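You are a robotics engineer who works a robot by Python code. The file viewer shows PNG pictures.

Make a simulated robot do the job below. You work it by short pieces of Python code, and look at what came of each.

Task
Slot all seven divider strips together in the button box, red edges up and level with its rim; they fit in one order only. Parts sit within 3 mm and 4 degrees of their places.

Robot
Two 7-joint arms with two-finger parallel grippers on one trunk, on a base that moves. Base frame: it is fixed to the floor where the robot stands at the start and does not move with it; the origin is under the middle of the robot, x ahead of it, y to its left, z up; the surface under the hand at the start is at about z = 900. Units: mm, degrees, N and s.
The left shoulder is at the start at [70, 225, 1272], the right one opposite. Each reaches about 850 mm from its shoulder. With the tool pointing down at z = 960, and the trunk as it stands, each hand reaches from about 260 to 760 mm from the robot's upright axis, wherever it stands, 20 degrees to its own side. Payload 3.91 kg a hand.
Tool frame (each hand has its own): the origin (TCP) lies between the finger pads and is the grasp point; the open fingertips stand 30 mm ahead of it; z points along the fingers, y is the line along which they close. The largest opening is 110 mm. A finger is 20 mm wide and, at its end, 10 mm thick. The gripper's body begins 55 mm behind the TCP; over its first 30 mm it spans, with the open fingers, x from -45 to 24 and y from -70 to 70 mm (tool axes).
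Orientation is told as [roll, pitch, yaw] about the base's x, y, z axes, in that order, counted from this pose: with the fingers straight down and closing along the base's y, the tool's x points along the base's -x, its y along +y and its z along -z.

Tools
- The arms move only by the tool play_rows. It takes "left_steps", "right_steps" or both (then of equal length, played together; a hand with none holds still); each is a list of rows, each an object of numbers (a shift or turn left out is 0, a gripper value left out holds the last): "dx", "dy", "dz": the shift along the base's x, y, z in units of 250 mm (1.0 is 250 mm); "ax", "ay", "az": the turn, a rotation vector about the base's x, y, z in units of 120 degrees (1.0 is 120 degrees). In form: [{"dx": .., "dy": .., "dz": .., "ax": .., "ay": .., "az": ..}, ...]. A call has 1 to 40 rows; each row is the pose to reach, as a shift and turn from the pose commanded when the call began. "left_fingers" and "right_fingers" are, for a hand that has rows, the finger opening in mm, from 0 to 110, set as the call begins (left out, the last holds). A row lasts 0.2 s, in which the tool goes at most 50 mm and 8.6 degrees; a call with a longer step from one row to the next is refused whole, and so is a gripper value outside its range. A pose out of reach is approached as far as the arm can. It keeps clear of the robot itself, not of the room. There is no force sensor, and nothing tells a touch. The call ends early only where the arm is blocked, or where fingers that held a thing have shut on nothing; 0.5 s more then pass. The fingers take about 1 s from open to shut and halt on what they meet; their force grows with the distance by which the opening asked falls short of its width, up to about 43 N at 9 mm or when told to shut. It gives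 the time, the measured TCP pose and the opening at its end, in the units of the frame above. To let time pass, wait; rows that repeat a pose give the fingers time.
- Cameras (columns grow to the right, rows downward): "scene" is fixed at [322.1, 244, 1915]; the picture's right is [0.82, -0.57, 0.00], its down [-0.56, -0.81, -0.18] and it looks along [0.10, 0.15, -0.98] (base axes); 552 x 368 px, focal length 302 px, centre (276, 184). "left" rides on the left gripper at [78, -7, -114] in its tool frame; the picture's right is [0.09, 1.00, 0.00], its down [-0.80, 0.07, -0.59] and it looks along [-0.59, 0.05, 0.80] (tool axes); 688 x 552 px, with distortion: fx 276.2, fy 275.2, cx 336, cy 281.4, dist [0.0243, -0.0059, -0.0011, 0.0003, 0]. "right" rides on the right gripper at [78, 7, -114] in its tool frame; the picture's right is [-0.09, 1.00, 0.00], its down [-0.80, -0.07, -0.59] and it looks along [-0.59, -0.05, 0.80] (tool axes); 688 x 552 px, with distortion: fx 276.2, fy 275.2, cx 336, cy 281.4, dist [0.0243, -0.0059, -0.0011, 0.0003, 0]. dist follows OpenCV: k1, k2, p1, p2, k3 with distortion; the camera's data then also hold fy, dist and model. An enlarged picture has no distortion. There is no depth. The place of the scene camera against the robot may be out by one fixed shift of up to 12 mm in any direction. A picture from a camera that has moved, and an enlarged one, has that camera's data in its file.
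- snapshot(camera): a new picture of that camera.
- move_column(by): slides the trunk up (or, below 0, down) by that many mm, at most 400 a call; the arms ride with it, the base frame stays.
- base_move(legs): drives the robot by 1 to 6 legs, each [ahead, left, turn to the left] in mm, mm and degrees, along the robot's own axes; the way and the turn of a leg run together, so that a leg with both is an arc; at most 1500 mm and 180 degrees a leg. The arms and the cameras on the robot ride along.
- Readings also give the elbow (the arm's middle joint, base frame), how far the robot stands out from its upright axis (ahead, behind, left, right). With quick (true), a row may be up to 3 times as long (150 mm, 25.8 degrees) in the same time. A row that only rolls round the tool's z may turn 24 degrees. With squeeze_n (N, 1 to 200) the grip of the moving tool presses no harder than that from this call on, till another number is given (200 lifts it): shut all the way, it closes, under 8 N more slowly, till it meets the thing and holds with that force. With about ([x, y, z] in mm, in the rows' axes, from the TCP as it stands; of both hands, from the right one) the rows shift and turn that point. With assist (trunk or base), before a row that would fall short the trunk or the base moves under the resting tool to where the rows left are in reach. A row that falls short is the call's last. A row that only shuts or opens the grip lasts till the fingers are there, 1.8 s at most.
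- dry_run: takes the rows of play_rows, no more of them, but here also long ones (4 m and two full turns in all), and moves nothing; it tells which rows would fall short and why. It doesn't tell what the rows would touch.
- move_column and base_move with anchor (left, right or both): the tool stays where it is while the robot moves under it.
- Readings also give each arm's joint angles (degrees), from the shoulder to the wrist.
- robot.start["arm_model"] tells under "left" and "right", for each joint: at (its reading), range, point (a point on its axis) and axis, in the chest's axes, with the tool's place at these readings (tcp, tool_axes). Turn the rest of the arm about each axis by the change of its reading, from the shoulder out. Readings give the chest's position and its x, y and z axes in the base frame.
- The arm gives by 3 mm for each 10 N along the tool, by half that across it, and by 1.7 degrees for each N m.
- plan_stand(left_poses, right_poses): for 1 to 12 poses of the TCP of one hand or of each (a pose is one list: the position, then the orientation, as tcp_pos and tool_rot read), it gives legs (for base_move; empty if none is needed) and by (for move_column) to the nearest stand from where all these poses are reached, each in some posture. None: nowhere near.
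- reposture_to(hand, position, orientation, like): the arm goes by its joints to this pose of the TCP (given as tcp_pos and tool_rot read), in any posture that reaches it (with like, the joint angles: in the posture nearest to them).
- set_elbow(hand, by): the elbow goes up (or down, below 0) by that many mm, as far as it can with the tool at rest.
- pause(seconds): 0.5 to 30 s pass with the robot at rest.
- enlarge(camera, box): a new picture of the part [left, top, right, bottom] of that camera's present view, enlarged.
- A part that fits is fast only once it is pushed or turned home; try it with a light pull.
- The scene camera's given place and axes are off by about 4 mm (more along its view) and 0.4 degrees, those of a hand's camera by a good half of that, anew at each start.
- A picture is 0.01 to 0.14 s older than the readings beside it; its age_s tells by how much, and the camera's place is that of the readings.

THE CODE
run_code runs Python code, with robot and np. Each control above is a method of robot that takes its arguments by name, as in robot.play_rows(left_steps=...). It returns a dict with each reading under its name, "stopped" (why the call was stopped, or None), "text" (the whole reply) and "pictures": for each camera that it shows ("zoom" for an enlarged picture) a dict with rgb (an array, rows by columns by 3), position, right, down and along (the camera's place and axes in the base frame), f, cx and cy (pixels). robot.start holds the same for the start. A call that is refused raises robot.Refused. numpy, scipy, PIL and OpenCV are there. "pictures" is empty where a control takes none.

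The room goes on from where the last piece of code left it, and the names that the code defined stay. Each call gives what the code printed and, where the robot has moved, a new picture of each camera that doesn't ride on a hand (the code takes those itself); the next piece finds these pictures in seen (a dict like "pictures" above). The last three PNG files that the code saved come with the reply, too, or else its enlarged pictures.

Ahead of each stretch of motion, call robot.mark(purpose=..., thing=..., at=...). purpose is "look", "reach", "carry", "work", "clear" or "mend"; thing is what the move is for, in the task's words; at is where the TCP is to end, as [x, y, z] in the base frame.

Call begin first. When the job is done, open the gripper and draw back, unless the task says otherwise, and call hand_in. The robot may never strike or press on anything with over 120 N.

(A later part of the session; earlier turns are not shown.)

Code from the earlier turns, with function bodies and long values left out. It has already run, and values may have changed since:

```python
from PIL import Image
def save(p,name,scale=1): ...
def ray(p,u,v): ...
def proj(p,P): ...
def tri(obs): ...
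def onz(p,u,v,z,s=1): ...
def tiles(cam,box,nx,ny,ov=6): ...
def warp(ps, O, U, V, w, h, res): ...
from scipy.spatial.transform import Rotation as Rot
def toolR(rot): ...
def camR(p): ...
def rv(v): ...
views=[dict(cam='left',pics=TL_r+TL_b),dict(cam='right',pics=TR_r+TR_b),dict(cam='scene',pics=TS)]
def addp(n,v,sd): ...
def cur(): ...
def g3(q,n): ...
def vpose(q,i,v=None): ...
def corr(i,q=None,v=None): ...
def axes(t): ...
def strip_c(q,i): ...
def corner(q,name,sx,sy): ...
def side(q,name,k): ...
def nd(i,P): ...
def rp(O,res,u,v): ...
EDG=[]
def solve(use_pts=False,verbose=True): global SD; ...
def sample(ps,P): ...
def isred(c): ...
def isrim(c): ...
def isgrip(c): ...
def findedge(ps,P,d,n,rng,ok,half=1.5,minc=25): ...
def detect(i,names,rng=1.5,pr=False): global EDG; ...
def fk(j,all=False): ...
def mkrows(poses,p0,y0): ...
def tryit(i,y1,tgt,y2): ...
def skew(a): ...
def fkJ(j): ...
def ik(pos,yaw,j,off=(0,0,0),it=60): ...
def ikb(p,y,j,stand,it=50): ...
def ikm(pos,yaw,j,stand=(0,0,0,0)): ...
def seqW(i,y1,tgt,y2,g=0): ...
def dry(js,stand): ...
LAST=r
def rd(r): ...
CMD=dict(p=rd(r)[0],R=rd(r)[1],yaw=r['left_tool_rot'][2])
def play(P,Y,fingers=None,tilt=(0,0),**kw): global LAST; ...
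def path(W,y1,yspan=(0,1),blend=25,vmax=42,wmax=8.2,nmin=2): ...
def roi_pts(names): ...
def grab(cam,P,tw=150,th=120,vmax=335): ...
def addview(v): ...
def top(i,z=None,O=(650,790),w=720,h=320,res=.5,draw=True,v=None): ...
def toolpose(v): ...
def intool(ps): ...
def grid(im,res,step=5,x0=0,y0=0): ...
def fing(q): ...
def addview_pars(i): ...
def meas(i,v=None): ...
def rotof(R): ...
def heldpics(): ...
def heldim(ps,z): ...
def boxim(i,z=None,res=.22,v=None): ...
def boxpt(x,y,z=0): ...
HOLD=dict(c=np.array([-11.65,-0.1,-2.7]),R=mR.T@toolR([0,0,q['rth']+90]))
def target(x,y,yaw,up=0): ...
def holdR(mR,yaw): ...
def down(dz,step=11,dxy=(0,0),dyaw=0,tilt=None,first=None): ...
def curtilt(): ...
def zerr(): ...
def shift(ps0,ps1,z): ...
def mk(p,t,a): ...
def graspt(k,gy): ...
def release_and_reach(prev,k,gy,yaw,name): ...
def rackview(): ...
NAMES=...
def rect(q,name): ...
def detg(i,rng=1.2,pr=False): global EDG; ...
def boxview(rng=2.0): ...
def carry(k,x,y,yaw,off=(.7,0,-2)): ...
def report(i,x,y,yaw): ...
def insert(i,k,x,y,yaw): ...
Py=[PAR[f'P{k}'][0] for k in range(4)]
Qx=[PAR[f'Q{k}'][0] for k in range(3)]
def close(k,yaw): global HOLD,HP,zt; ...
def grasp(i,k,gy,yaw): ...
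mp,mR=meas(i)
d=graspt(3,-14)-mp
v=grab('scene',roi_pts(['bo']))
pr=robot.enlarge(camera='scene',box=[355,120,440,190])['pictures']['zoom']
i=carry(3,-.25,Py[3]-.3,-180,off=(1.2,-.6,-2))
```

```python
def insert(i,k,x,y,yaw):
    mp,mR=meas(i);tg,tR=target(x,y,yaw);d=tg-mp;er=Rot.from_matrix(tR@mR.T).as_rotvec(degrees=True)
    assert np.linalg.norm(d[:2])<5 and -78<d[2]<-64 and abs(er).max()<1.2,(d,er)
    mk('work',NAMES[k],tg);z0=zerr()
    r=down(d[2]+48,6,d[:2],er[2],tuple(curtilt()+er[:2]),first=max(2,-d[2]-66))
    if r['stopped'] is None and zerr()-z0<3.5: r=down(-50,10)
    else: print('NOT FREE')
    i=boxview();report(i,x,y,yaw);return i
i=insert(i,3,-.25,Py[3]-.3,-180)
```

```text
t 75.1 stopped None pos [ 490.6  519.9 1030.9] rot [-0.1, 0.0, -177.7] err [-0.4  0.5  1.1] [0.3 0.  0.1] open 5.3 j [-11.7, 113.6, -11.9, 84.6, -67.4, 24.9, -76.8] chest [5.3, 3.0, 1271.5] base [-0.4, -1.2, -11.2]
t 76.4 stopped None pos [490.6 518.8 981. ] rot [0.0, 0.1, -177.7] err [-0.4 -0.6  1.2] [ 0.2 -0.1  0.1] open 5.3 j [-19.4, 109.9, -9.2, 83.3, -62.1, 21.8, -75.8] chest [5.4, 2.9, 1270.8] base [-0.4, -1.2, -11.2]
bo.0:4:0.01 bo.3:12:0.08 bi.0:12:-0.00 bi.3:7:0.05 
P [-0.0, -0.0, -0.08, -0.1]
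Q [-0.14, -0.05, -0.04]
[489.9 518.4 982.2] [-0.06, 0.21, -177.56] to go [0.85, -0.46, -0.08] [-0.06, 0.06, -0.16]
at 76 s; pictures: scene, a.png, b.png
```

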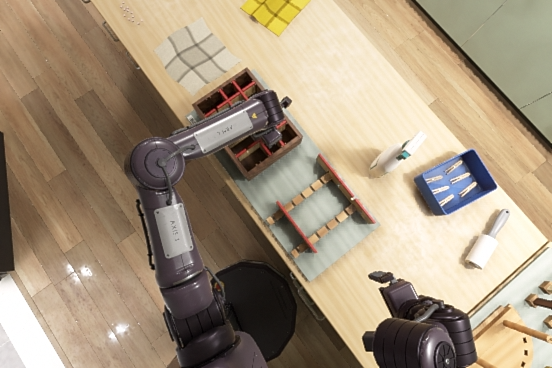

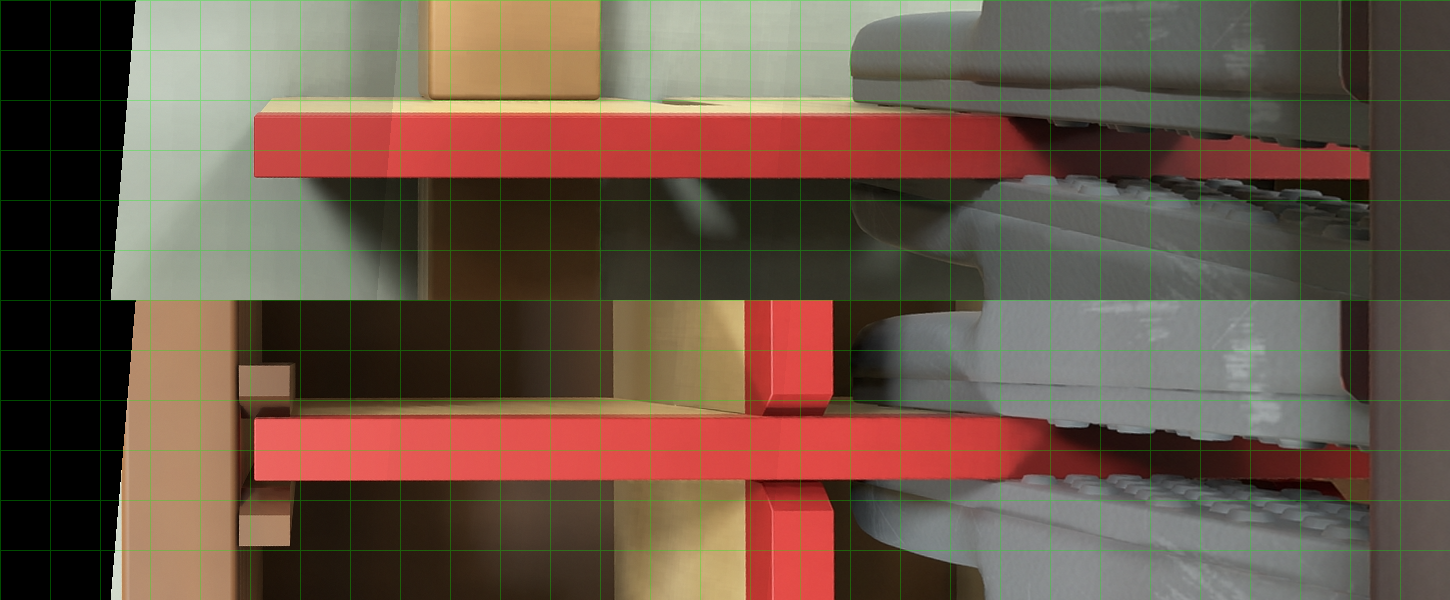

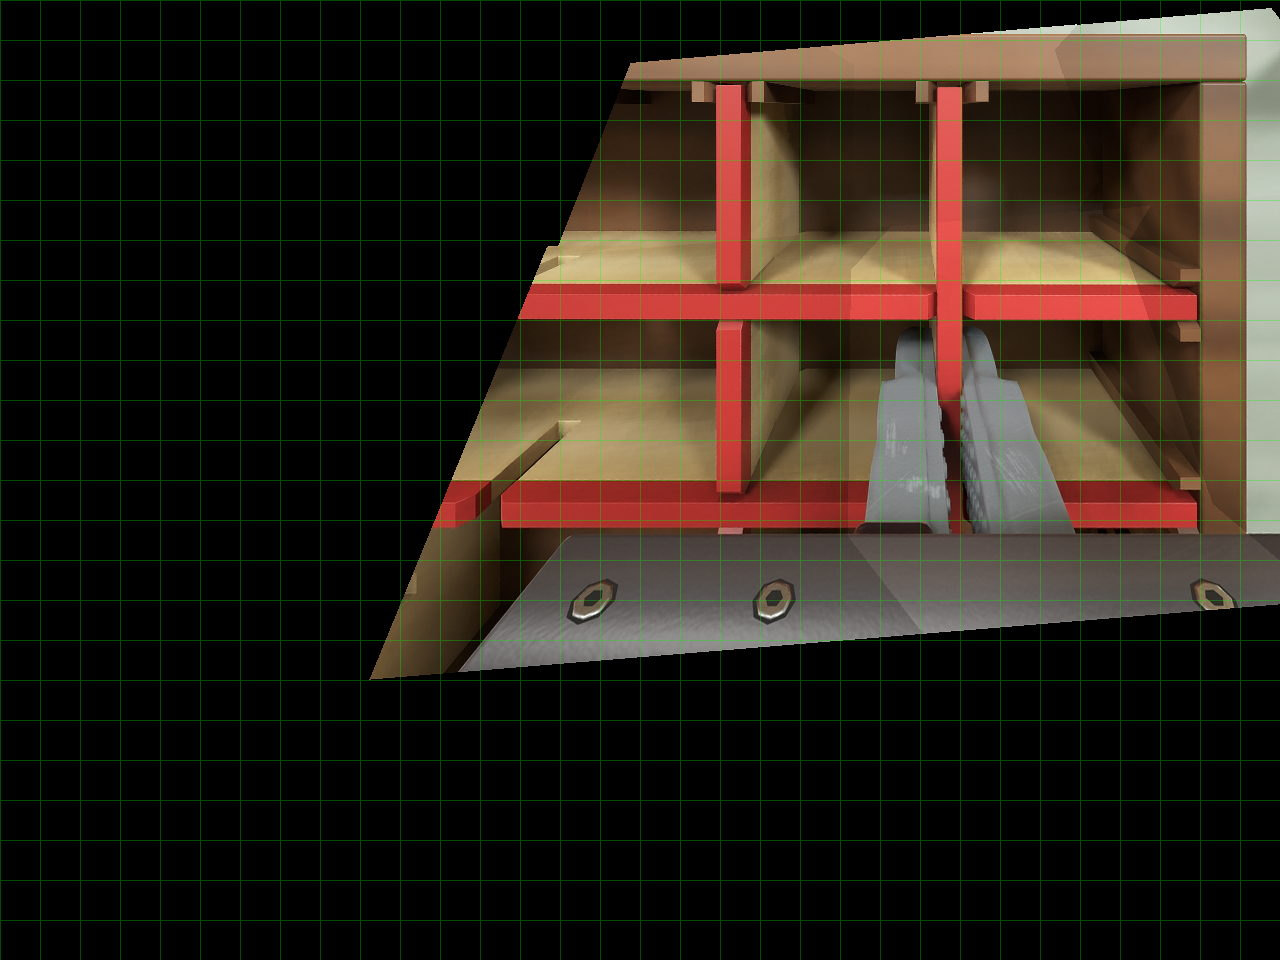

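```python
def release_and_reach(prev,k,gy,yaw,name,ys=(50,-10),off=(1.5,0,0)):
    mk('clear',prev,CMD['p']+[0,0,50])
    play([CMD['p']],[CMD['yaw']],fingers=22,tilt=None)
    assert LAST['left_opening']>15
    g=graspt(k,gy);mk('reach',name,g)
    up=CMD['p'].copy();up[2]=1055;h=g+off+[0,0,48];h2=h.copy();h2[2]=1050
    P,Y=path([up,h2,h],cur()['rth']+yaw,yspan=ys,blend=30)
    play(P,Y)
    return rackview()
i=release_and_reach(NAMES[3],6,-4,-270,NAMES[6],ys=(50,-120),off=(0,0,0))
mp,mR=meas(i);d=graspt(6,-4)-mp;print(mp,rotof(mR),d)
pr=robot.enlarge(camera='scene',box=[335,120,440,220])['pictures']['zoom'];save(pr,'b.png',1.5)
save(views[i]['full'],'a.png',1.3);Image.fromarray(top(i,O=(720,420),w=400,h=400,res=.4)).save('c.png')
```

```text
t 77.5 stopped None pos [489.7 519.2 981. ] rot [0.0, 0.0, -177.7] err [-1.3 -0.2  1.2] [0.2 0.  0.1] open 22.0 j [-19.4, 109.8, -9.3, 83.4, -62.0, 21.7, -75.8] chest [5.6, 3.4, 1270.7] base [-0.5, -1.1, -11.2]
t 82.0 stopped None pos [ 608.9  231.8 1019.7] rot [-0.1, 0.2, 92.3] err [1.6 0.1 0.8] [-0.2 -0.1  0. ] open 22.0 j [-52.8, 143.8, 27.5, 85.4, -53.3, 31.8, -123.1] chest [6.3, 2.5, 1271.7] base [-0.5, -1.2, -11.2]
s1.1:12:-0.02 s6.0:15:0.05 s6.1:16:0.05 
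[ 606.8  230.8 1019.2] [-0.16, 0.31, 92.36] [  0.5   0.9 -48.3]
at 82 s; pictures: scene, b.png, a.png, c.png
```

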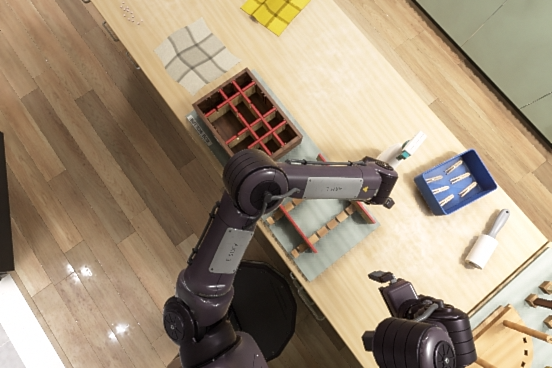

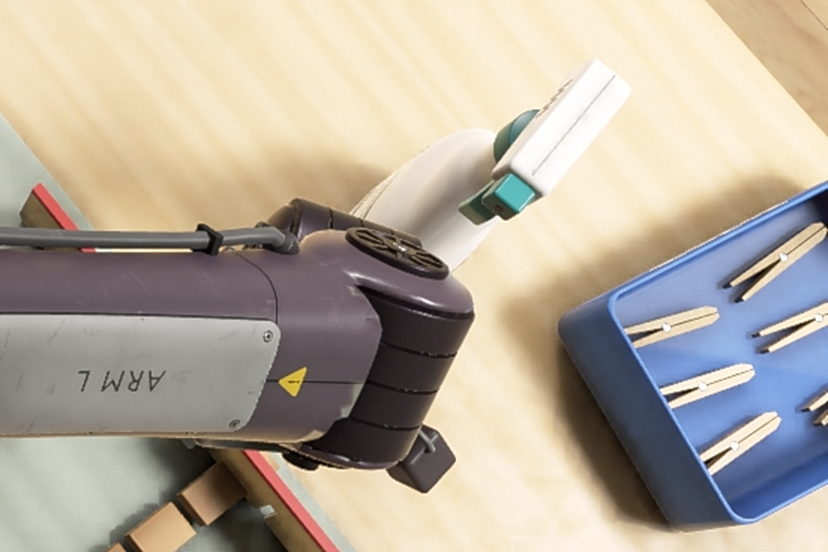

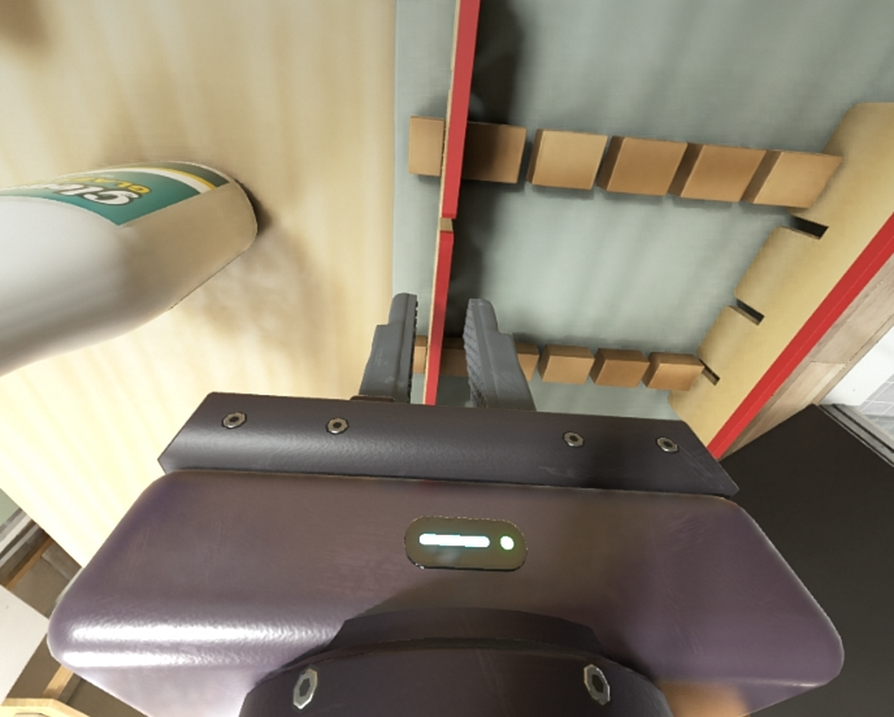

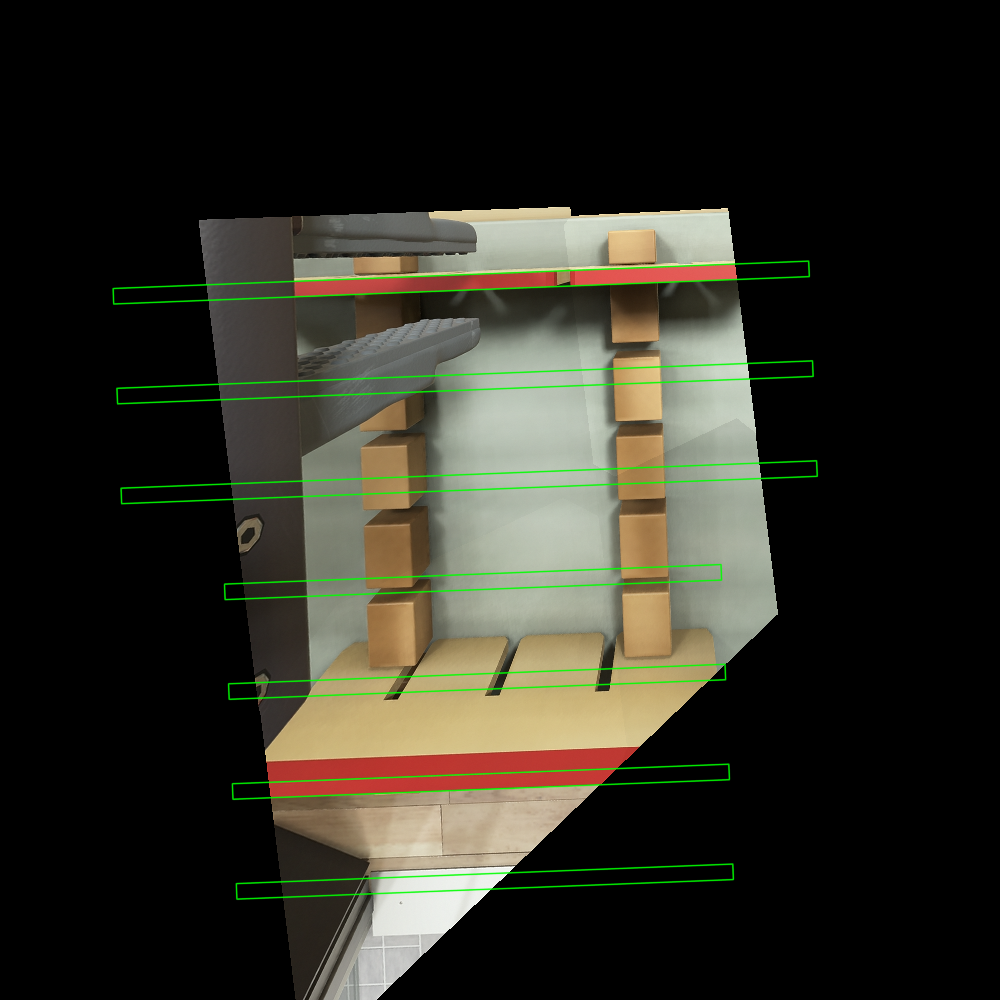

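```python
i=grasp(i,6,-4,-270)
```

```text
t 83.1 stopped None pos [607.4 233.  971.4] rot [-0.1, 0.2, 92.3] err [-0.4  0.4  0.9] [-0.3 -0.2  0.2] open 22.0 j [-58.9, 144.0, 27.1, 83.9, -48.6, 28.7, -121.7] chest [6.5, 2.3, 1271.7] base [-0.4, -1.2, -11.2]
s6.0:9:0.10 s6.1:10:0.07 
before closing [-2.54, -0.21, -2.21]
t 84.1 stopped None pos [608.1 234.  971.4] rot [0.3, 0.1, 92.3] err [0.3 1.4 0.9] [-0.3  0.2  0.2] open 5.4 j [-59.1, 144.5, 27.1, 83.5, -48.8, 29.2, -121.8] chest [6.4, 2.2, 1271.7] base [-0.4, -1.2, -11.2]
s6.0:5:0.13 s6.1:7:0.13 
[607.  232.2 972.5] [0.3, -0.03, 92.3] strip centre in tool [-3.51, -0.31, -0.86]
at 84 s; pictures: scene, a.png, b.png
```

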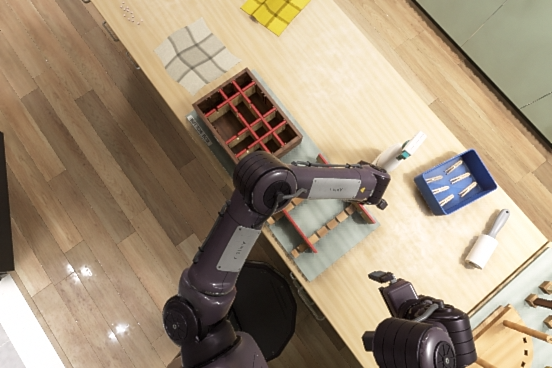

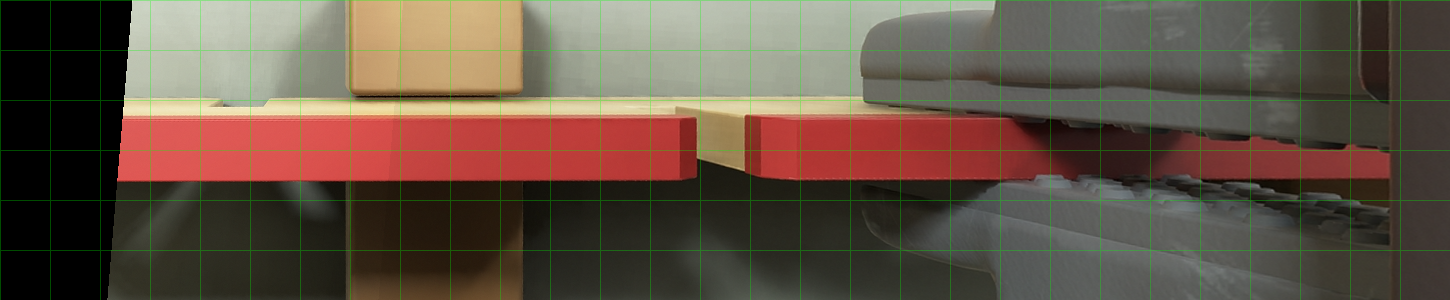

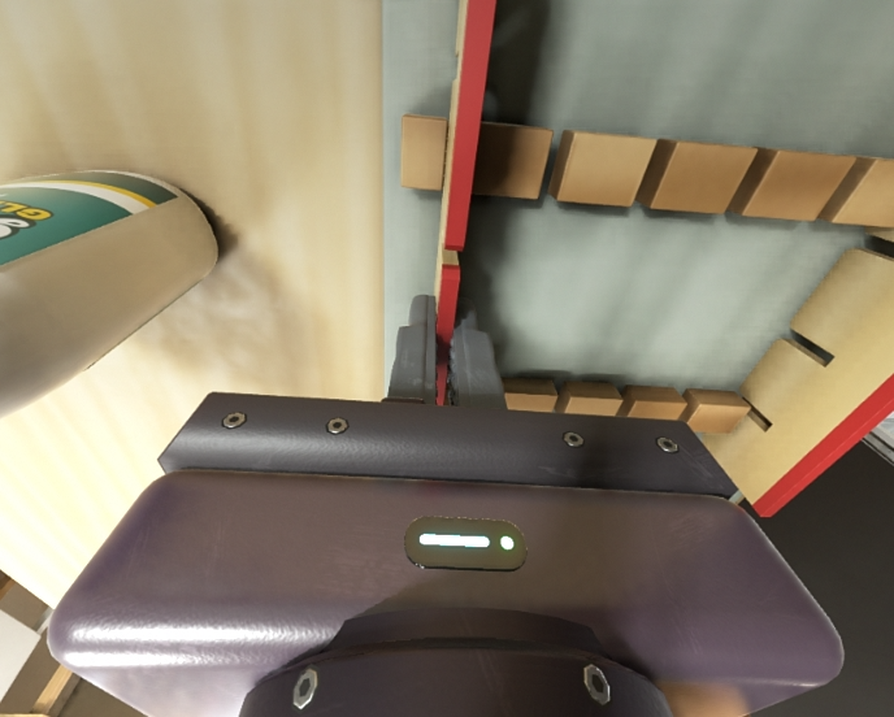

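```python
EDG[:]=[e for e in EDG if not(e[0]==i and e[1]=='s6')]
HOLD['c'][:]=[-4.0,-.05,-1.0];zt=-1.0
def carry(k,x,y,yaw,off=(.7,0,-2),ys=(88,-15)):
    q=cur();tg,tR=target(x,y,yaw);mk('carry',NAMES[k],tg)
    up=CMD['p'].copy();up[2]=1073;h=tg+off+[0,0,70];h2=h.copy();h2[2]=1073
    P,Y=path([up,h2,h],q['bth']+yaw,yspan=ys,blend=28)
    r=play(P,Y,tilt=(0,0));assert r['stopped'] is None
    i=boxview();report(i,x,y,yaw);return i
i=carry(6,Qx[0]-.3,0,-90,off=(1,0,-.5),ys=(125,-15))
```

```text
t 90.1 stopped None pos [ 415.8  597.  1056. ] rot [-0.2, -0.1, -88.0] err [-1.8 -0.2  2.5] [ 0.   0.3 -0.3] open 5.3 j [12.9, 116.7, -39.3, 82.8, -68.5, 28.8, -0.7] chest [4.6, 1.6, 1272.0] base [-0.4, -1.2, -11.2]
bo.0:20:-0.27 bo.1:11:-0.02 bi.0:14:-0.21 
P [0.06, 0.03, -0.03, 0.03, -0.0, -0.02, 0.02, -0.04, -0.08, -0.03, -0.01]
[ 416.9  597.  1055.6] [-0.23, -0.08, -87.84] to go [-0.3, 0.1, -71.64] [0.06, -0.23, 0.13]
at 90 s; pictures: scene, a.png, b.png
```

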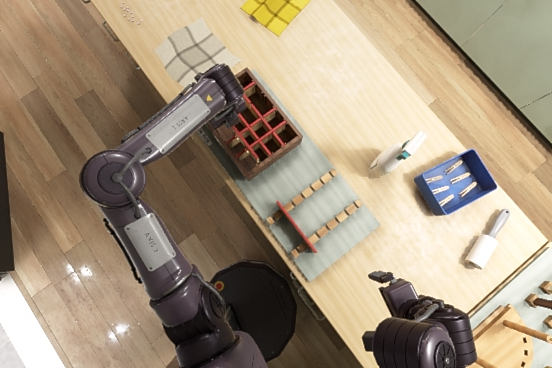

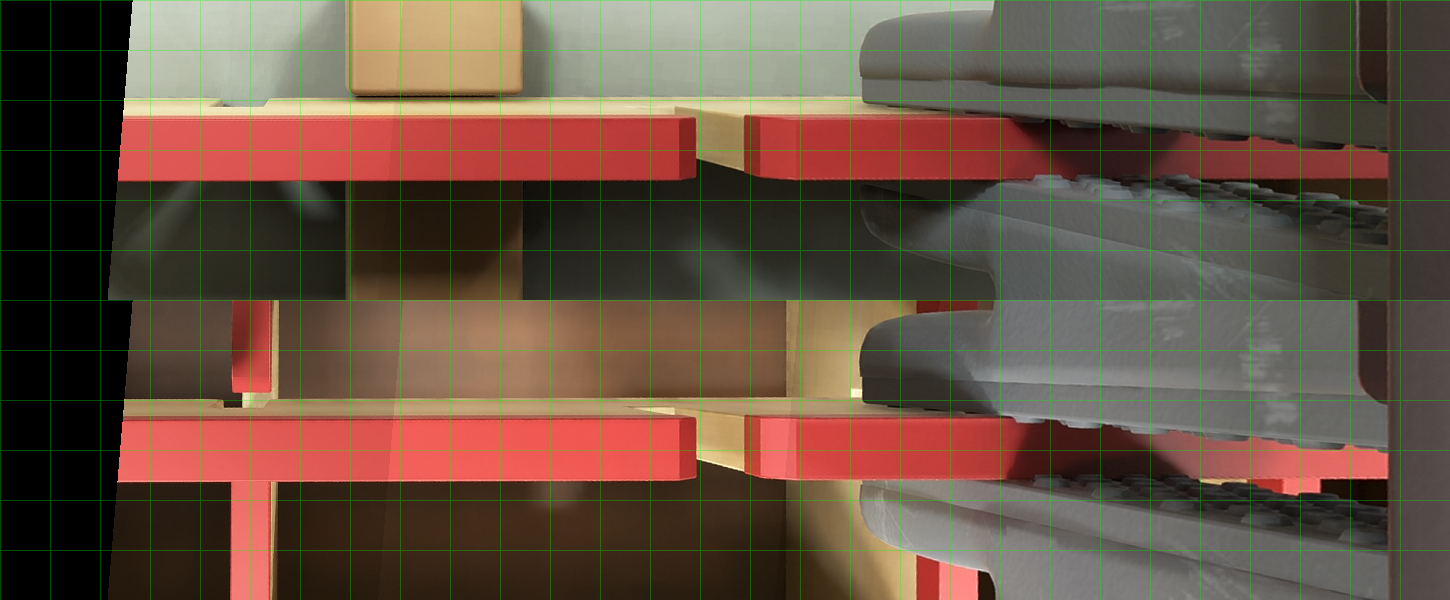

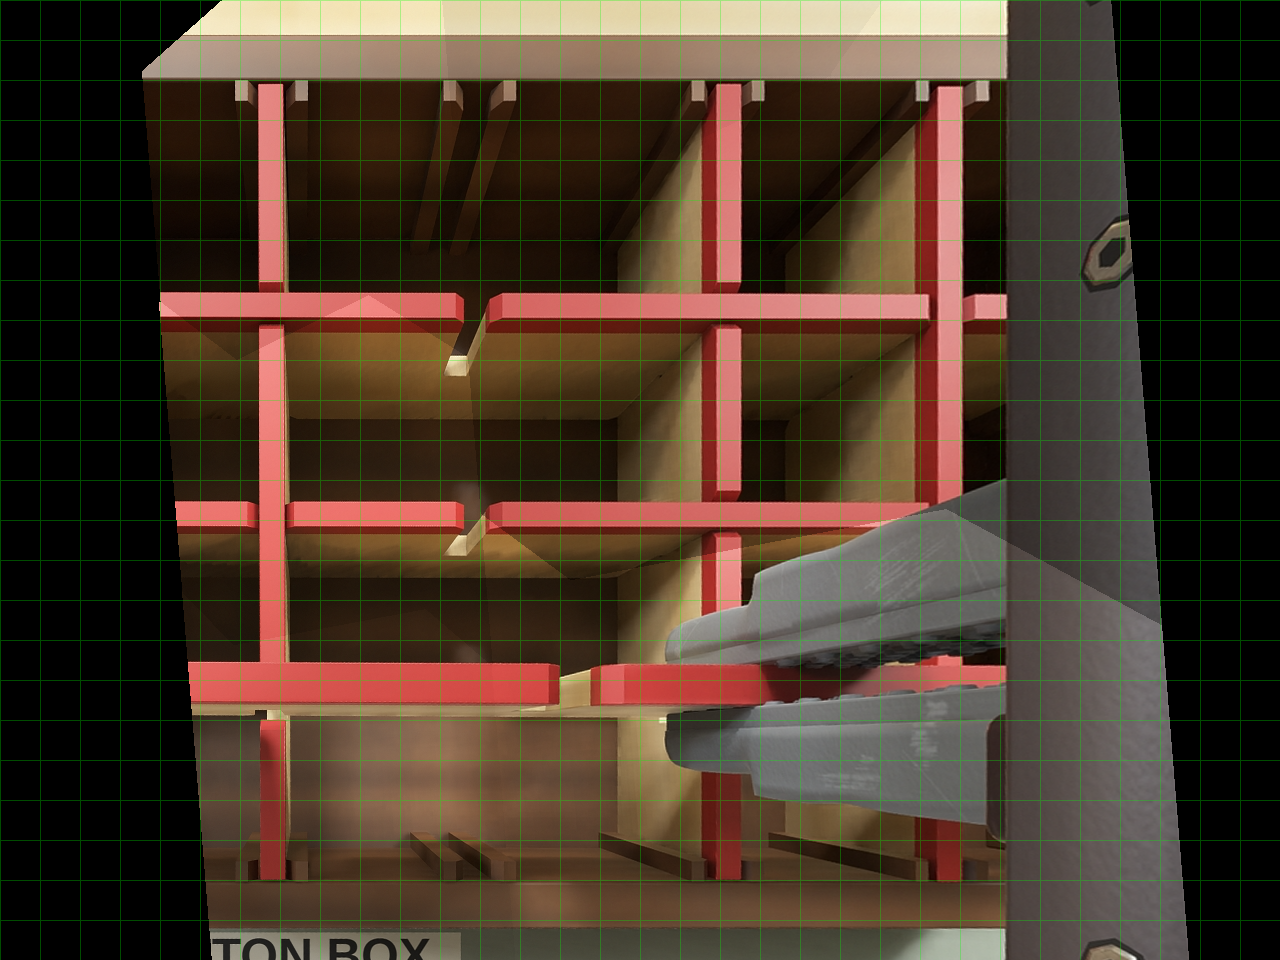

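```python
i=insert(i,6,Qx[0]-.4,-.1,-90)
```

```text
t 91.8 stopped None pos [ 416.8  596.9 1031.2] rot [0.3, -0.1, -87.5] err [-0.4 -0.3  1.3] [0.  0.  0.1] open 5.3 j [14.2, 114.7, -42.1, 83.4, -65.6, 26.6, 0.9] chest [4.7, 1.8, 1272.0] base [-0.5, -1.2, -11.2]
t 93.0 stopped None pos [416.4 597.5 983.8] rot [0.3, -0.1, -87.6] err [-0.8  0.3  3.9] [ 0.  0. -0.] open 5.3 j [13.4, 110.0, -45.2, 82.2, -61.0, 23.2, 1.8] chest [4.6, 1.5, 1272.1] base [-0.4, -1.2, -11.2]
bo.0:6:-0.17 bo.1:9:-0.06 bi.0:6:-0.32 bi.1:9:-0.04 
P [0.62, 0.09, 0.4, 0.35, 0.04, -0.01, 0.13]
[416.5 598.1 984.3] [0.3, -0.06, -87.5] to go [-0.09, -0.97, -0.41] [0.02, 0.3, -0.21]
at 93 s; pictures: scene, a.png, b.png
```

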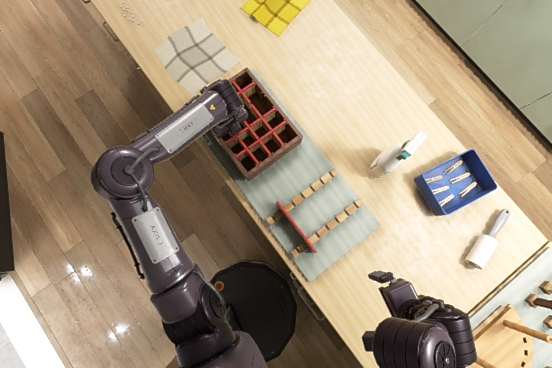

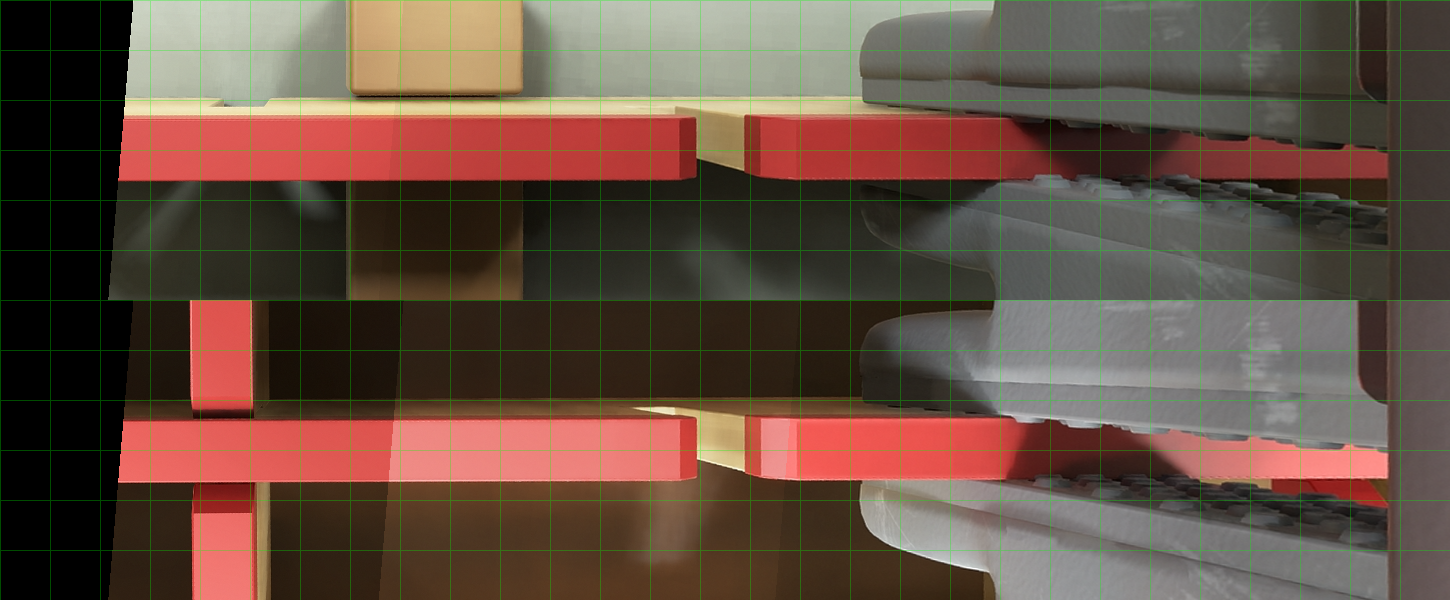

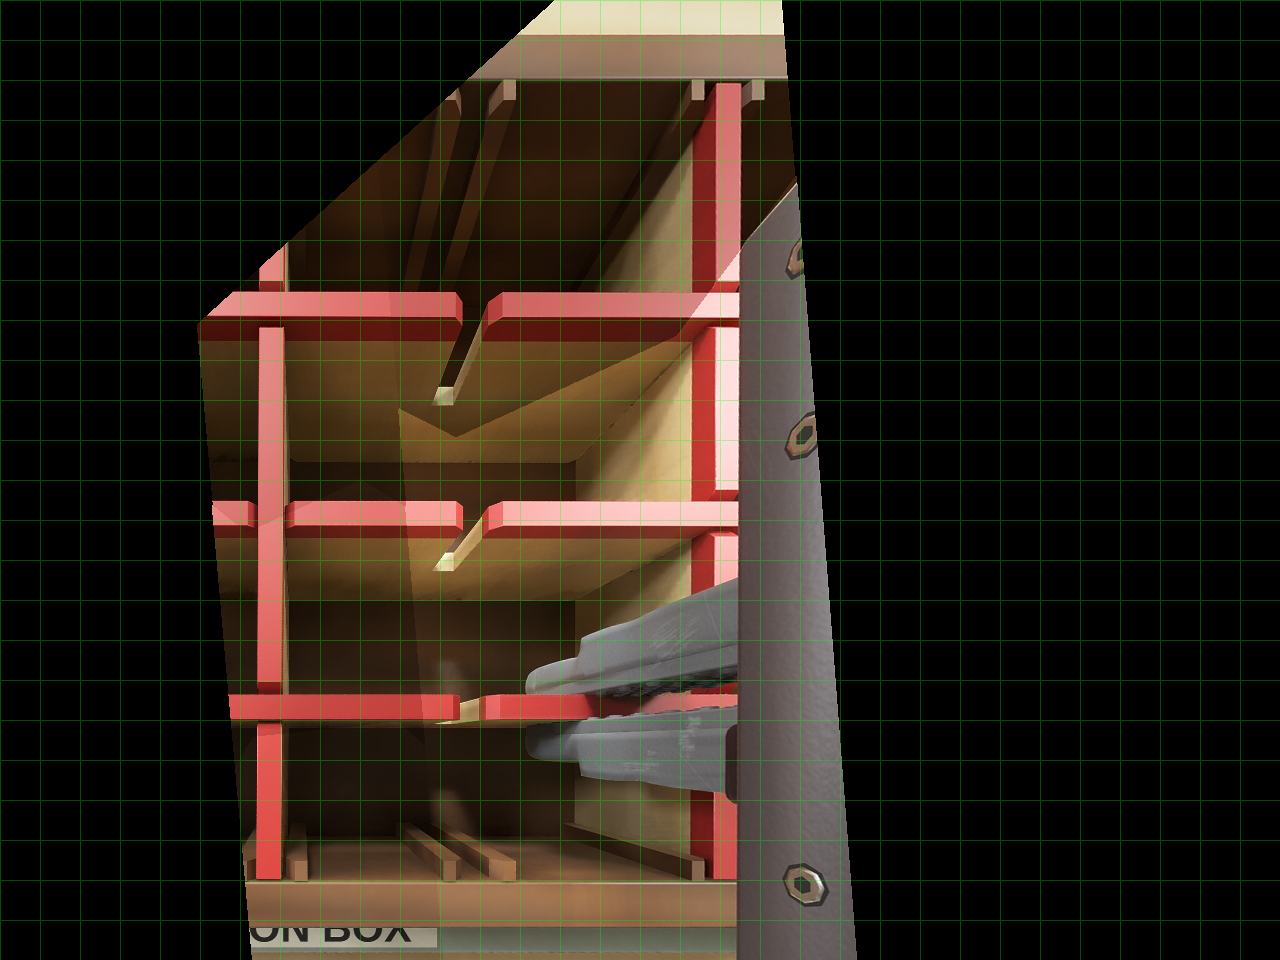

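```python
i=release_and_reach(NAMES[6],1,-14,-90,NAMES[1])
mp,mR=meas(i);d=graspt(1,-14)-mp;print(mp,rotof(mR),d)
if np.linalg.norm(d[:2])<5 and np.linalg.norm(mp-rd(LAST)[0])<3.5: i=grasp(i,1,-14,-90)
```

```text
t 93.8 stopped None pos [416.1 597.3 981.5] rot [0.4, -0.2, -87.6] err [-1.1  0.1  1.6] [-0.1 -0.1 -0. ] open 22.2 j [13.5, 109.9, -45.6, 82.5, -60.6, 23.1, 2.0] chest [4.7, 1.9, 1271.9] base [-0.4, -1.2, -11.2]
t 97.1 stopped None pos [ 406.4  212.8 1020. ] rot [-0.1, 0.0, -87.5] err [-3.2 -1.1  1.3] [-0.   0.1  0.2] open 22.2 j [-28.1, 126.7, 19.3, 132.3, -58.4, 14.2, 75.2] chest [3.6, 3.2, 1271.8] base [-0.4, -1.2, -11.2]
s1.0:15:0.00 s1.1:13:-0.21 
[ 407.3  213.  1020.3] [-0.22, 0.14, -87.49] [  0.9   0.8 -49.5]
t 98.2 stopped None pos [408.9 214.2 970.9] rot [0.1, -0.1, -88.1] err [-1.6 -0.5  1.7] [-0.   0.  -0.1] open 22.2 j [-37.8, 127.4, 18.0, 129.7, -52.3, 6.7, 73.4] chest [3.6, 2.8, 1271.8] base [-0.4, -1.2, -11.2]
s1.0:8:0.01 s1.1:5:-0.24 
before closing [13.07, -0.78, -1.91]
t 98.9 stopped None pos [408.8 213.7 970.8] rot [0.0, -0.2, -88.1] err [-1.7 -1.   1.6] [-0.1  0.1 -0.1] open 4.9 j [-37.9, 127.4, 18.1, 129.6, -52.3, 6.8, 73.4] chest [4.5, 1.7, 1272.0] base [-0.5, -1.2, -11.2]
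s1.0:6:0.02 s1.1:5:-0.07 
[408.3 214.3 971.1] [-0.11, -0.17, -87.94] strip centre in tool [13.52, -0.12, -2.26]
at 99 s; pictures: scene, a.png, b.png
```

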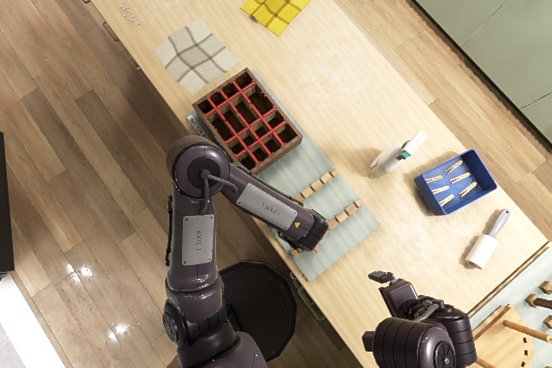

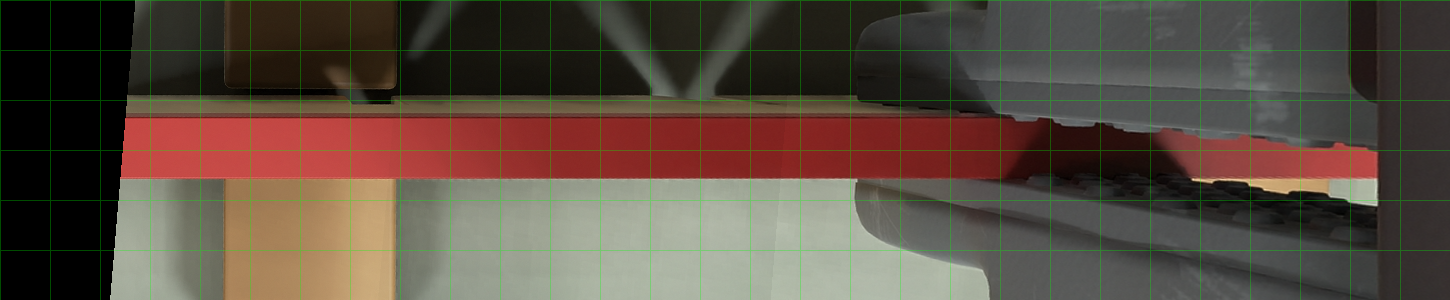

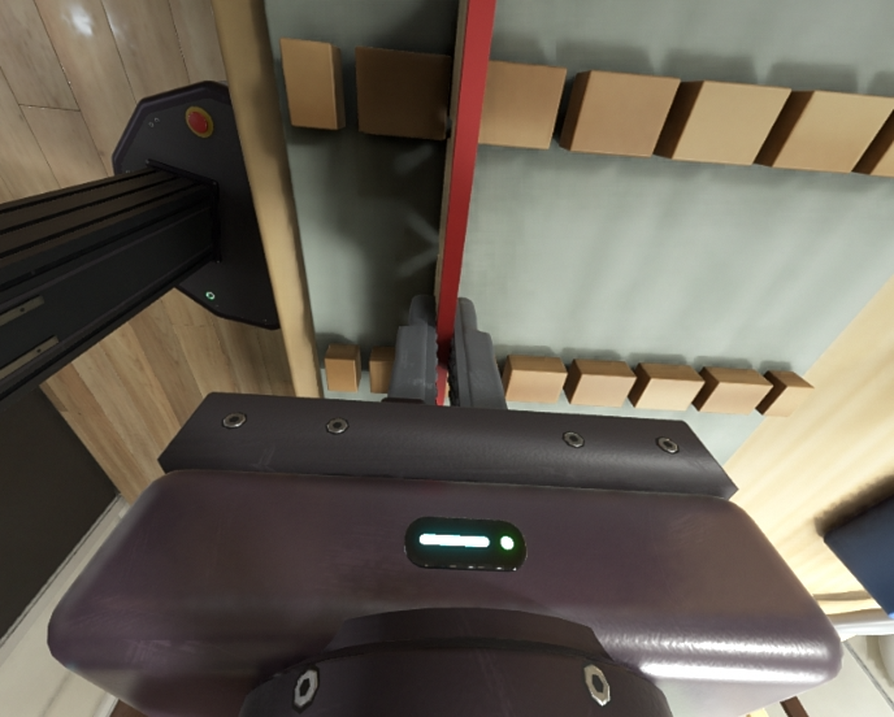

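```python
EDG[:]=[e for e in EDG if not(e[0]==i and e[1]=='s1')]
HOLD['c'][:]=[13.5,-.05,-2.2];zt=-2.2
i=carry(1,-.35,Py[1]+.2,0,off=(1,0,-1))
```

```text
t 102.6 stopped None pos [ 485.6  637.6 1054.3] rot [0.0, 0.0, 2.3] err [0.  1.2 2.4] [ 0.  0. -0.] open 4.9 j [-29.6, 115.7, -8.4, 55.8, -67.5, 40.5, 82.8] chest [4.7, 4.1, 1272.1] base [-0.4, -1.2, -11.2]
bo.2:21:0.10 bo.3:8:0.02 bi.0:12:-0.01 bi.2:16:0.03 bi.3:6:0.24 
P [-0.05, -0.1, -0.1, -0.14]
Q [-0.02, -0.02, -0.01, -0.02, -0.02, -0.02, 0.06, 0.05, -0.04, -0.04, 0.06]
[ 486.   637.8 1054. ] [-0.16, 0.13, 2.4] to go [-1.57, -1.37, -71.2] [0.17, -0.29, -0.08]
at 103 s; pictures: scene, a.png, b.png
```

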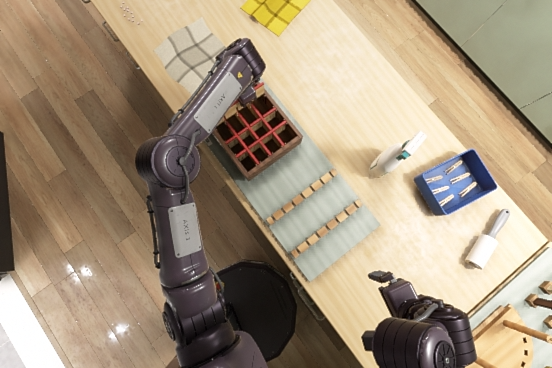

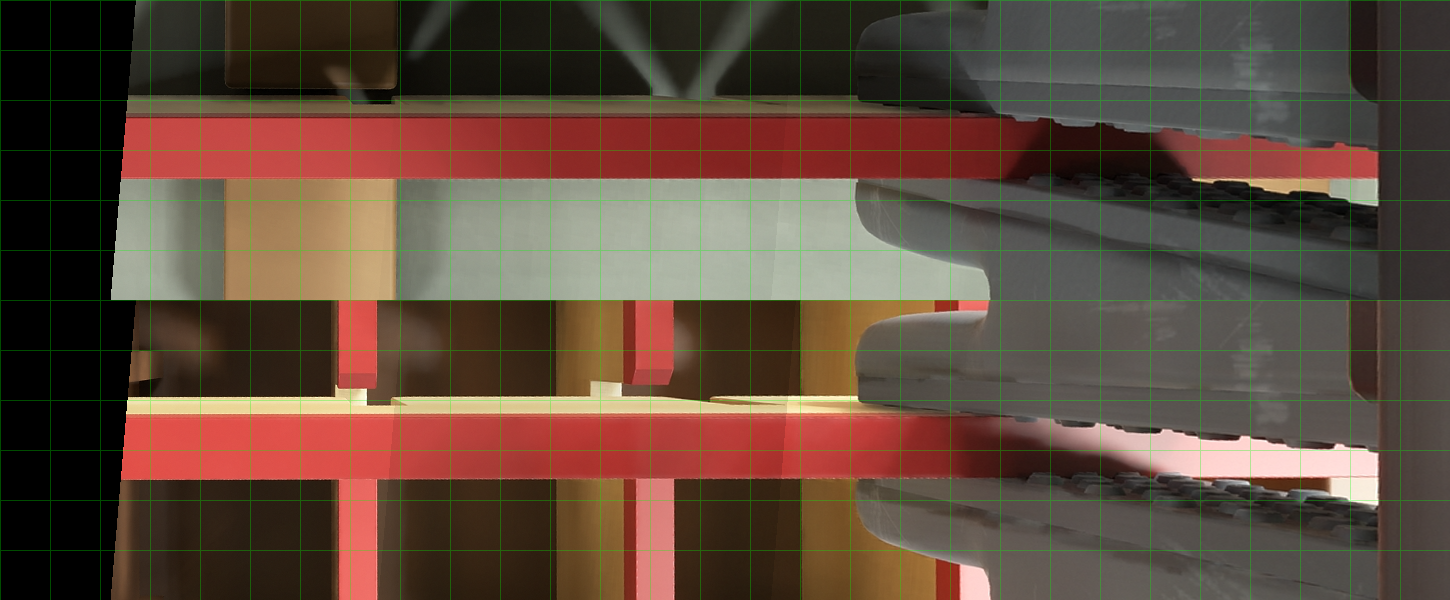

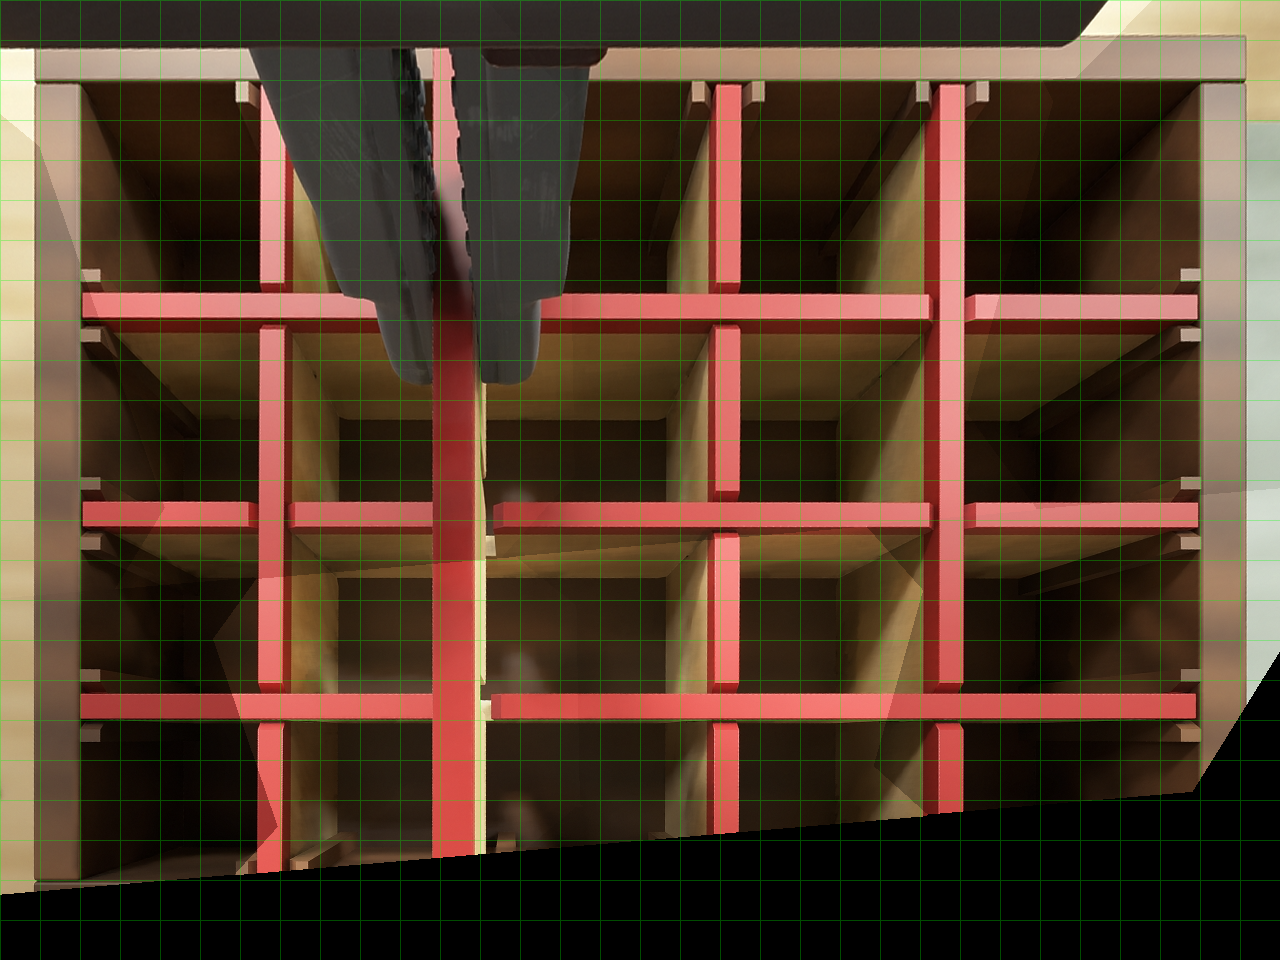

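```python
HOLD['c'][0]=13.7
i=insert(i,1,-.4,Py[1]+.15,0)
```

```text
t 103.8 stopped None pos [ 484.9  634.9 1031.4] rot [0.1, -0.1, 2.3] err [ 0.8 -0.1  2.7] [-0.1  0.2  0.1] open 4.9 j [-30.0, 113.4, -7.5, 57.6, -65.7, 37.5, 84.4] chest [5.8, 4.8, 1272.8] base [-0.4, -1.1, -11.2]
t 105.1 stopped None pos [483.7 635.5 983.2] rot [0.1, 0.0, 2.4] err [-0.4  0.5  4.5] [-0.1  0.3  0.2] open 4.9 j [-38.4, 110.6, -3.3, 57.3, -59.2, 35.9, 87.9] chest [5.0, 3.2, 1273.0] base [-0.4, -1.2, -11.2]
bo.2:11:0.08 bi.2:5:0.08 
Q [-0.03, -0.04, 0.04, 0.02]
[484.2 635.7 983.7] [0.1, -0.16, 2.44] to go [0.4, 0.69, -0.92] [-0.1, -0.01, -0.11]
at 105 s; pictures: scene, a.png, b.png
```

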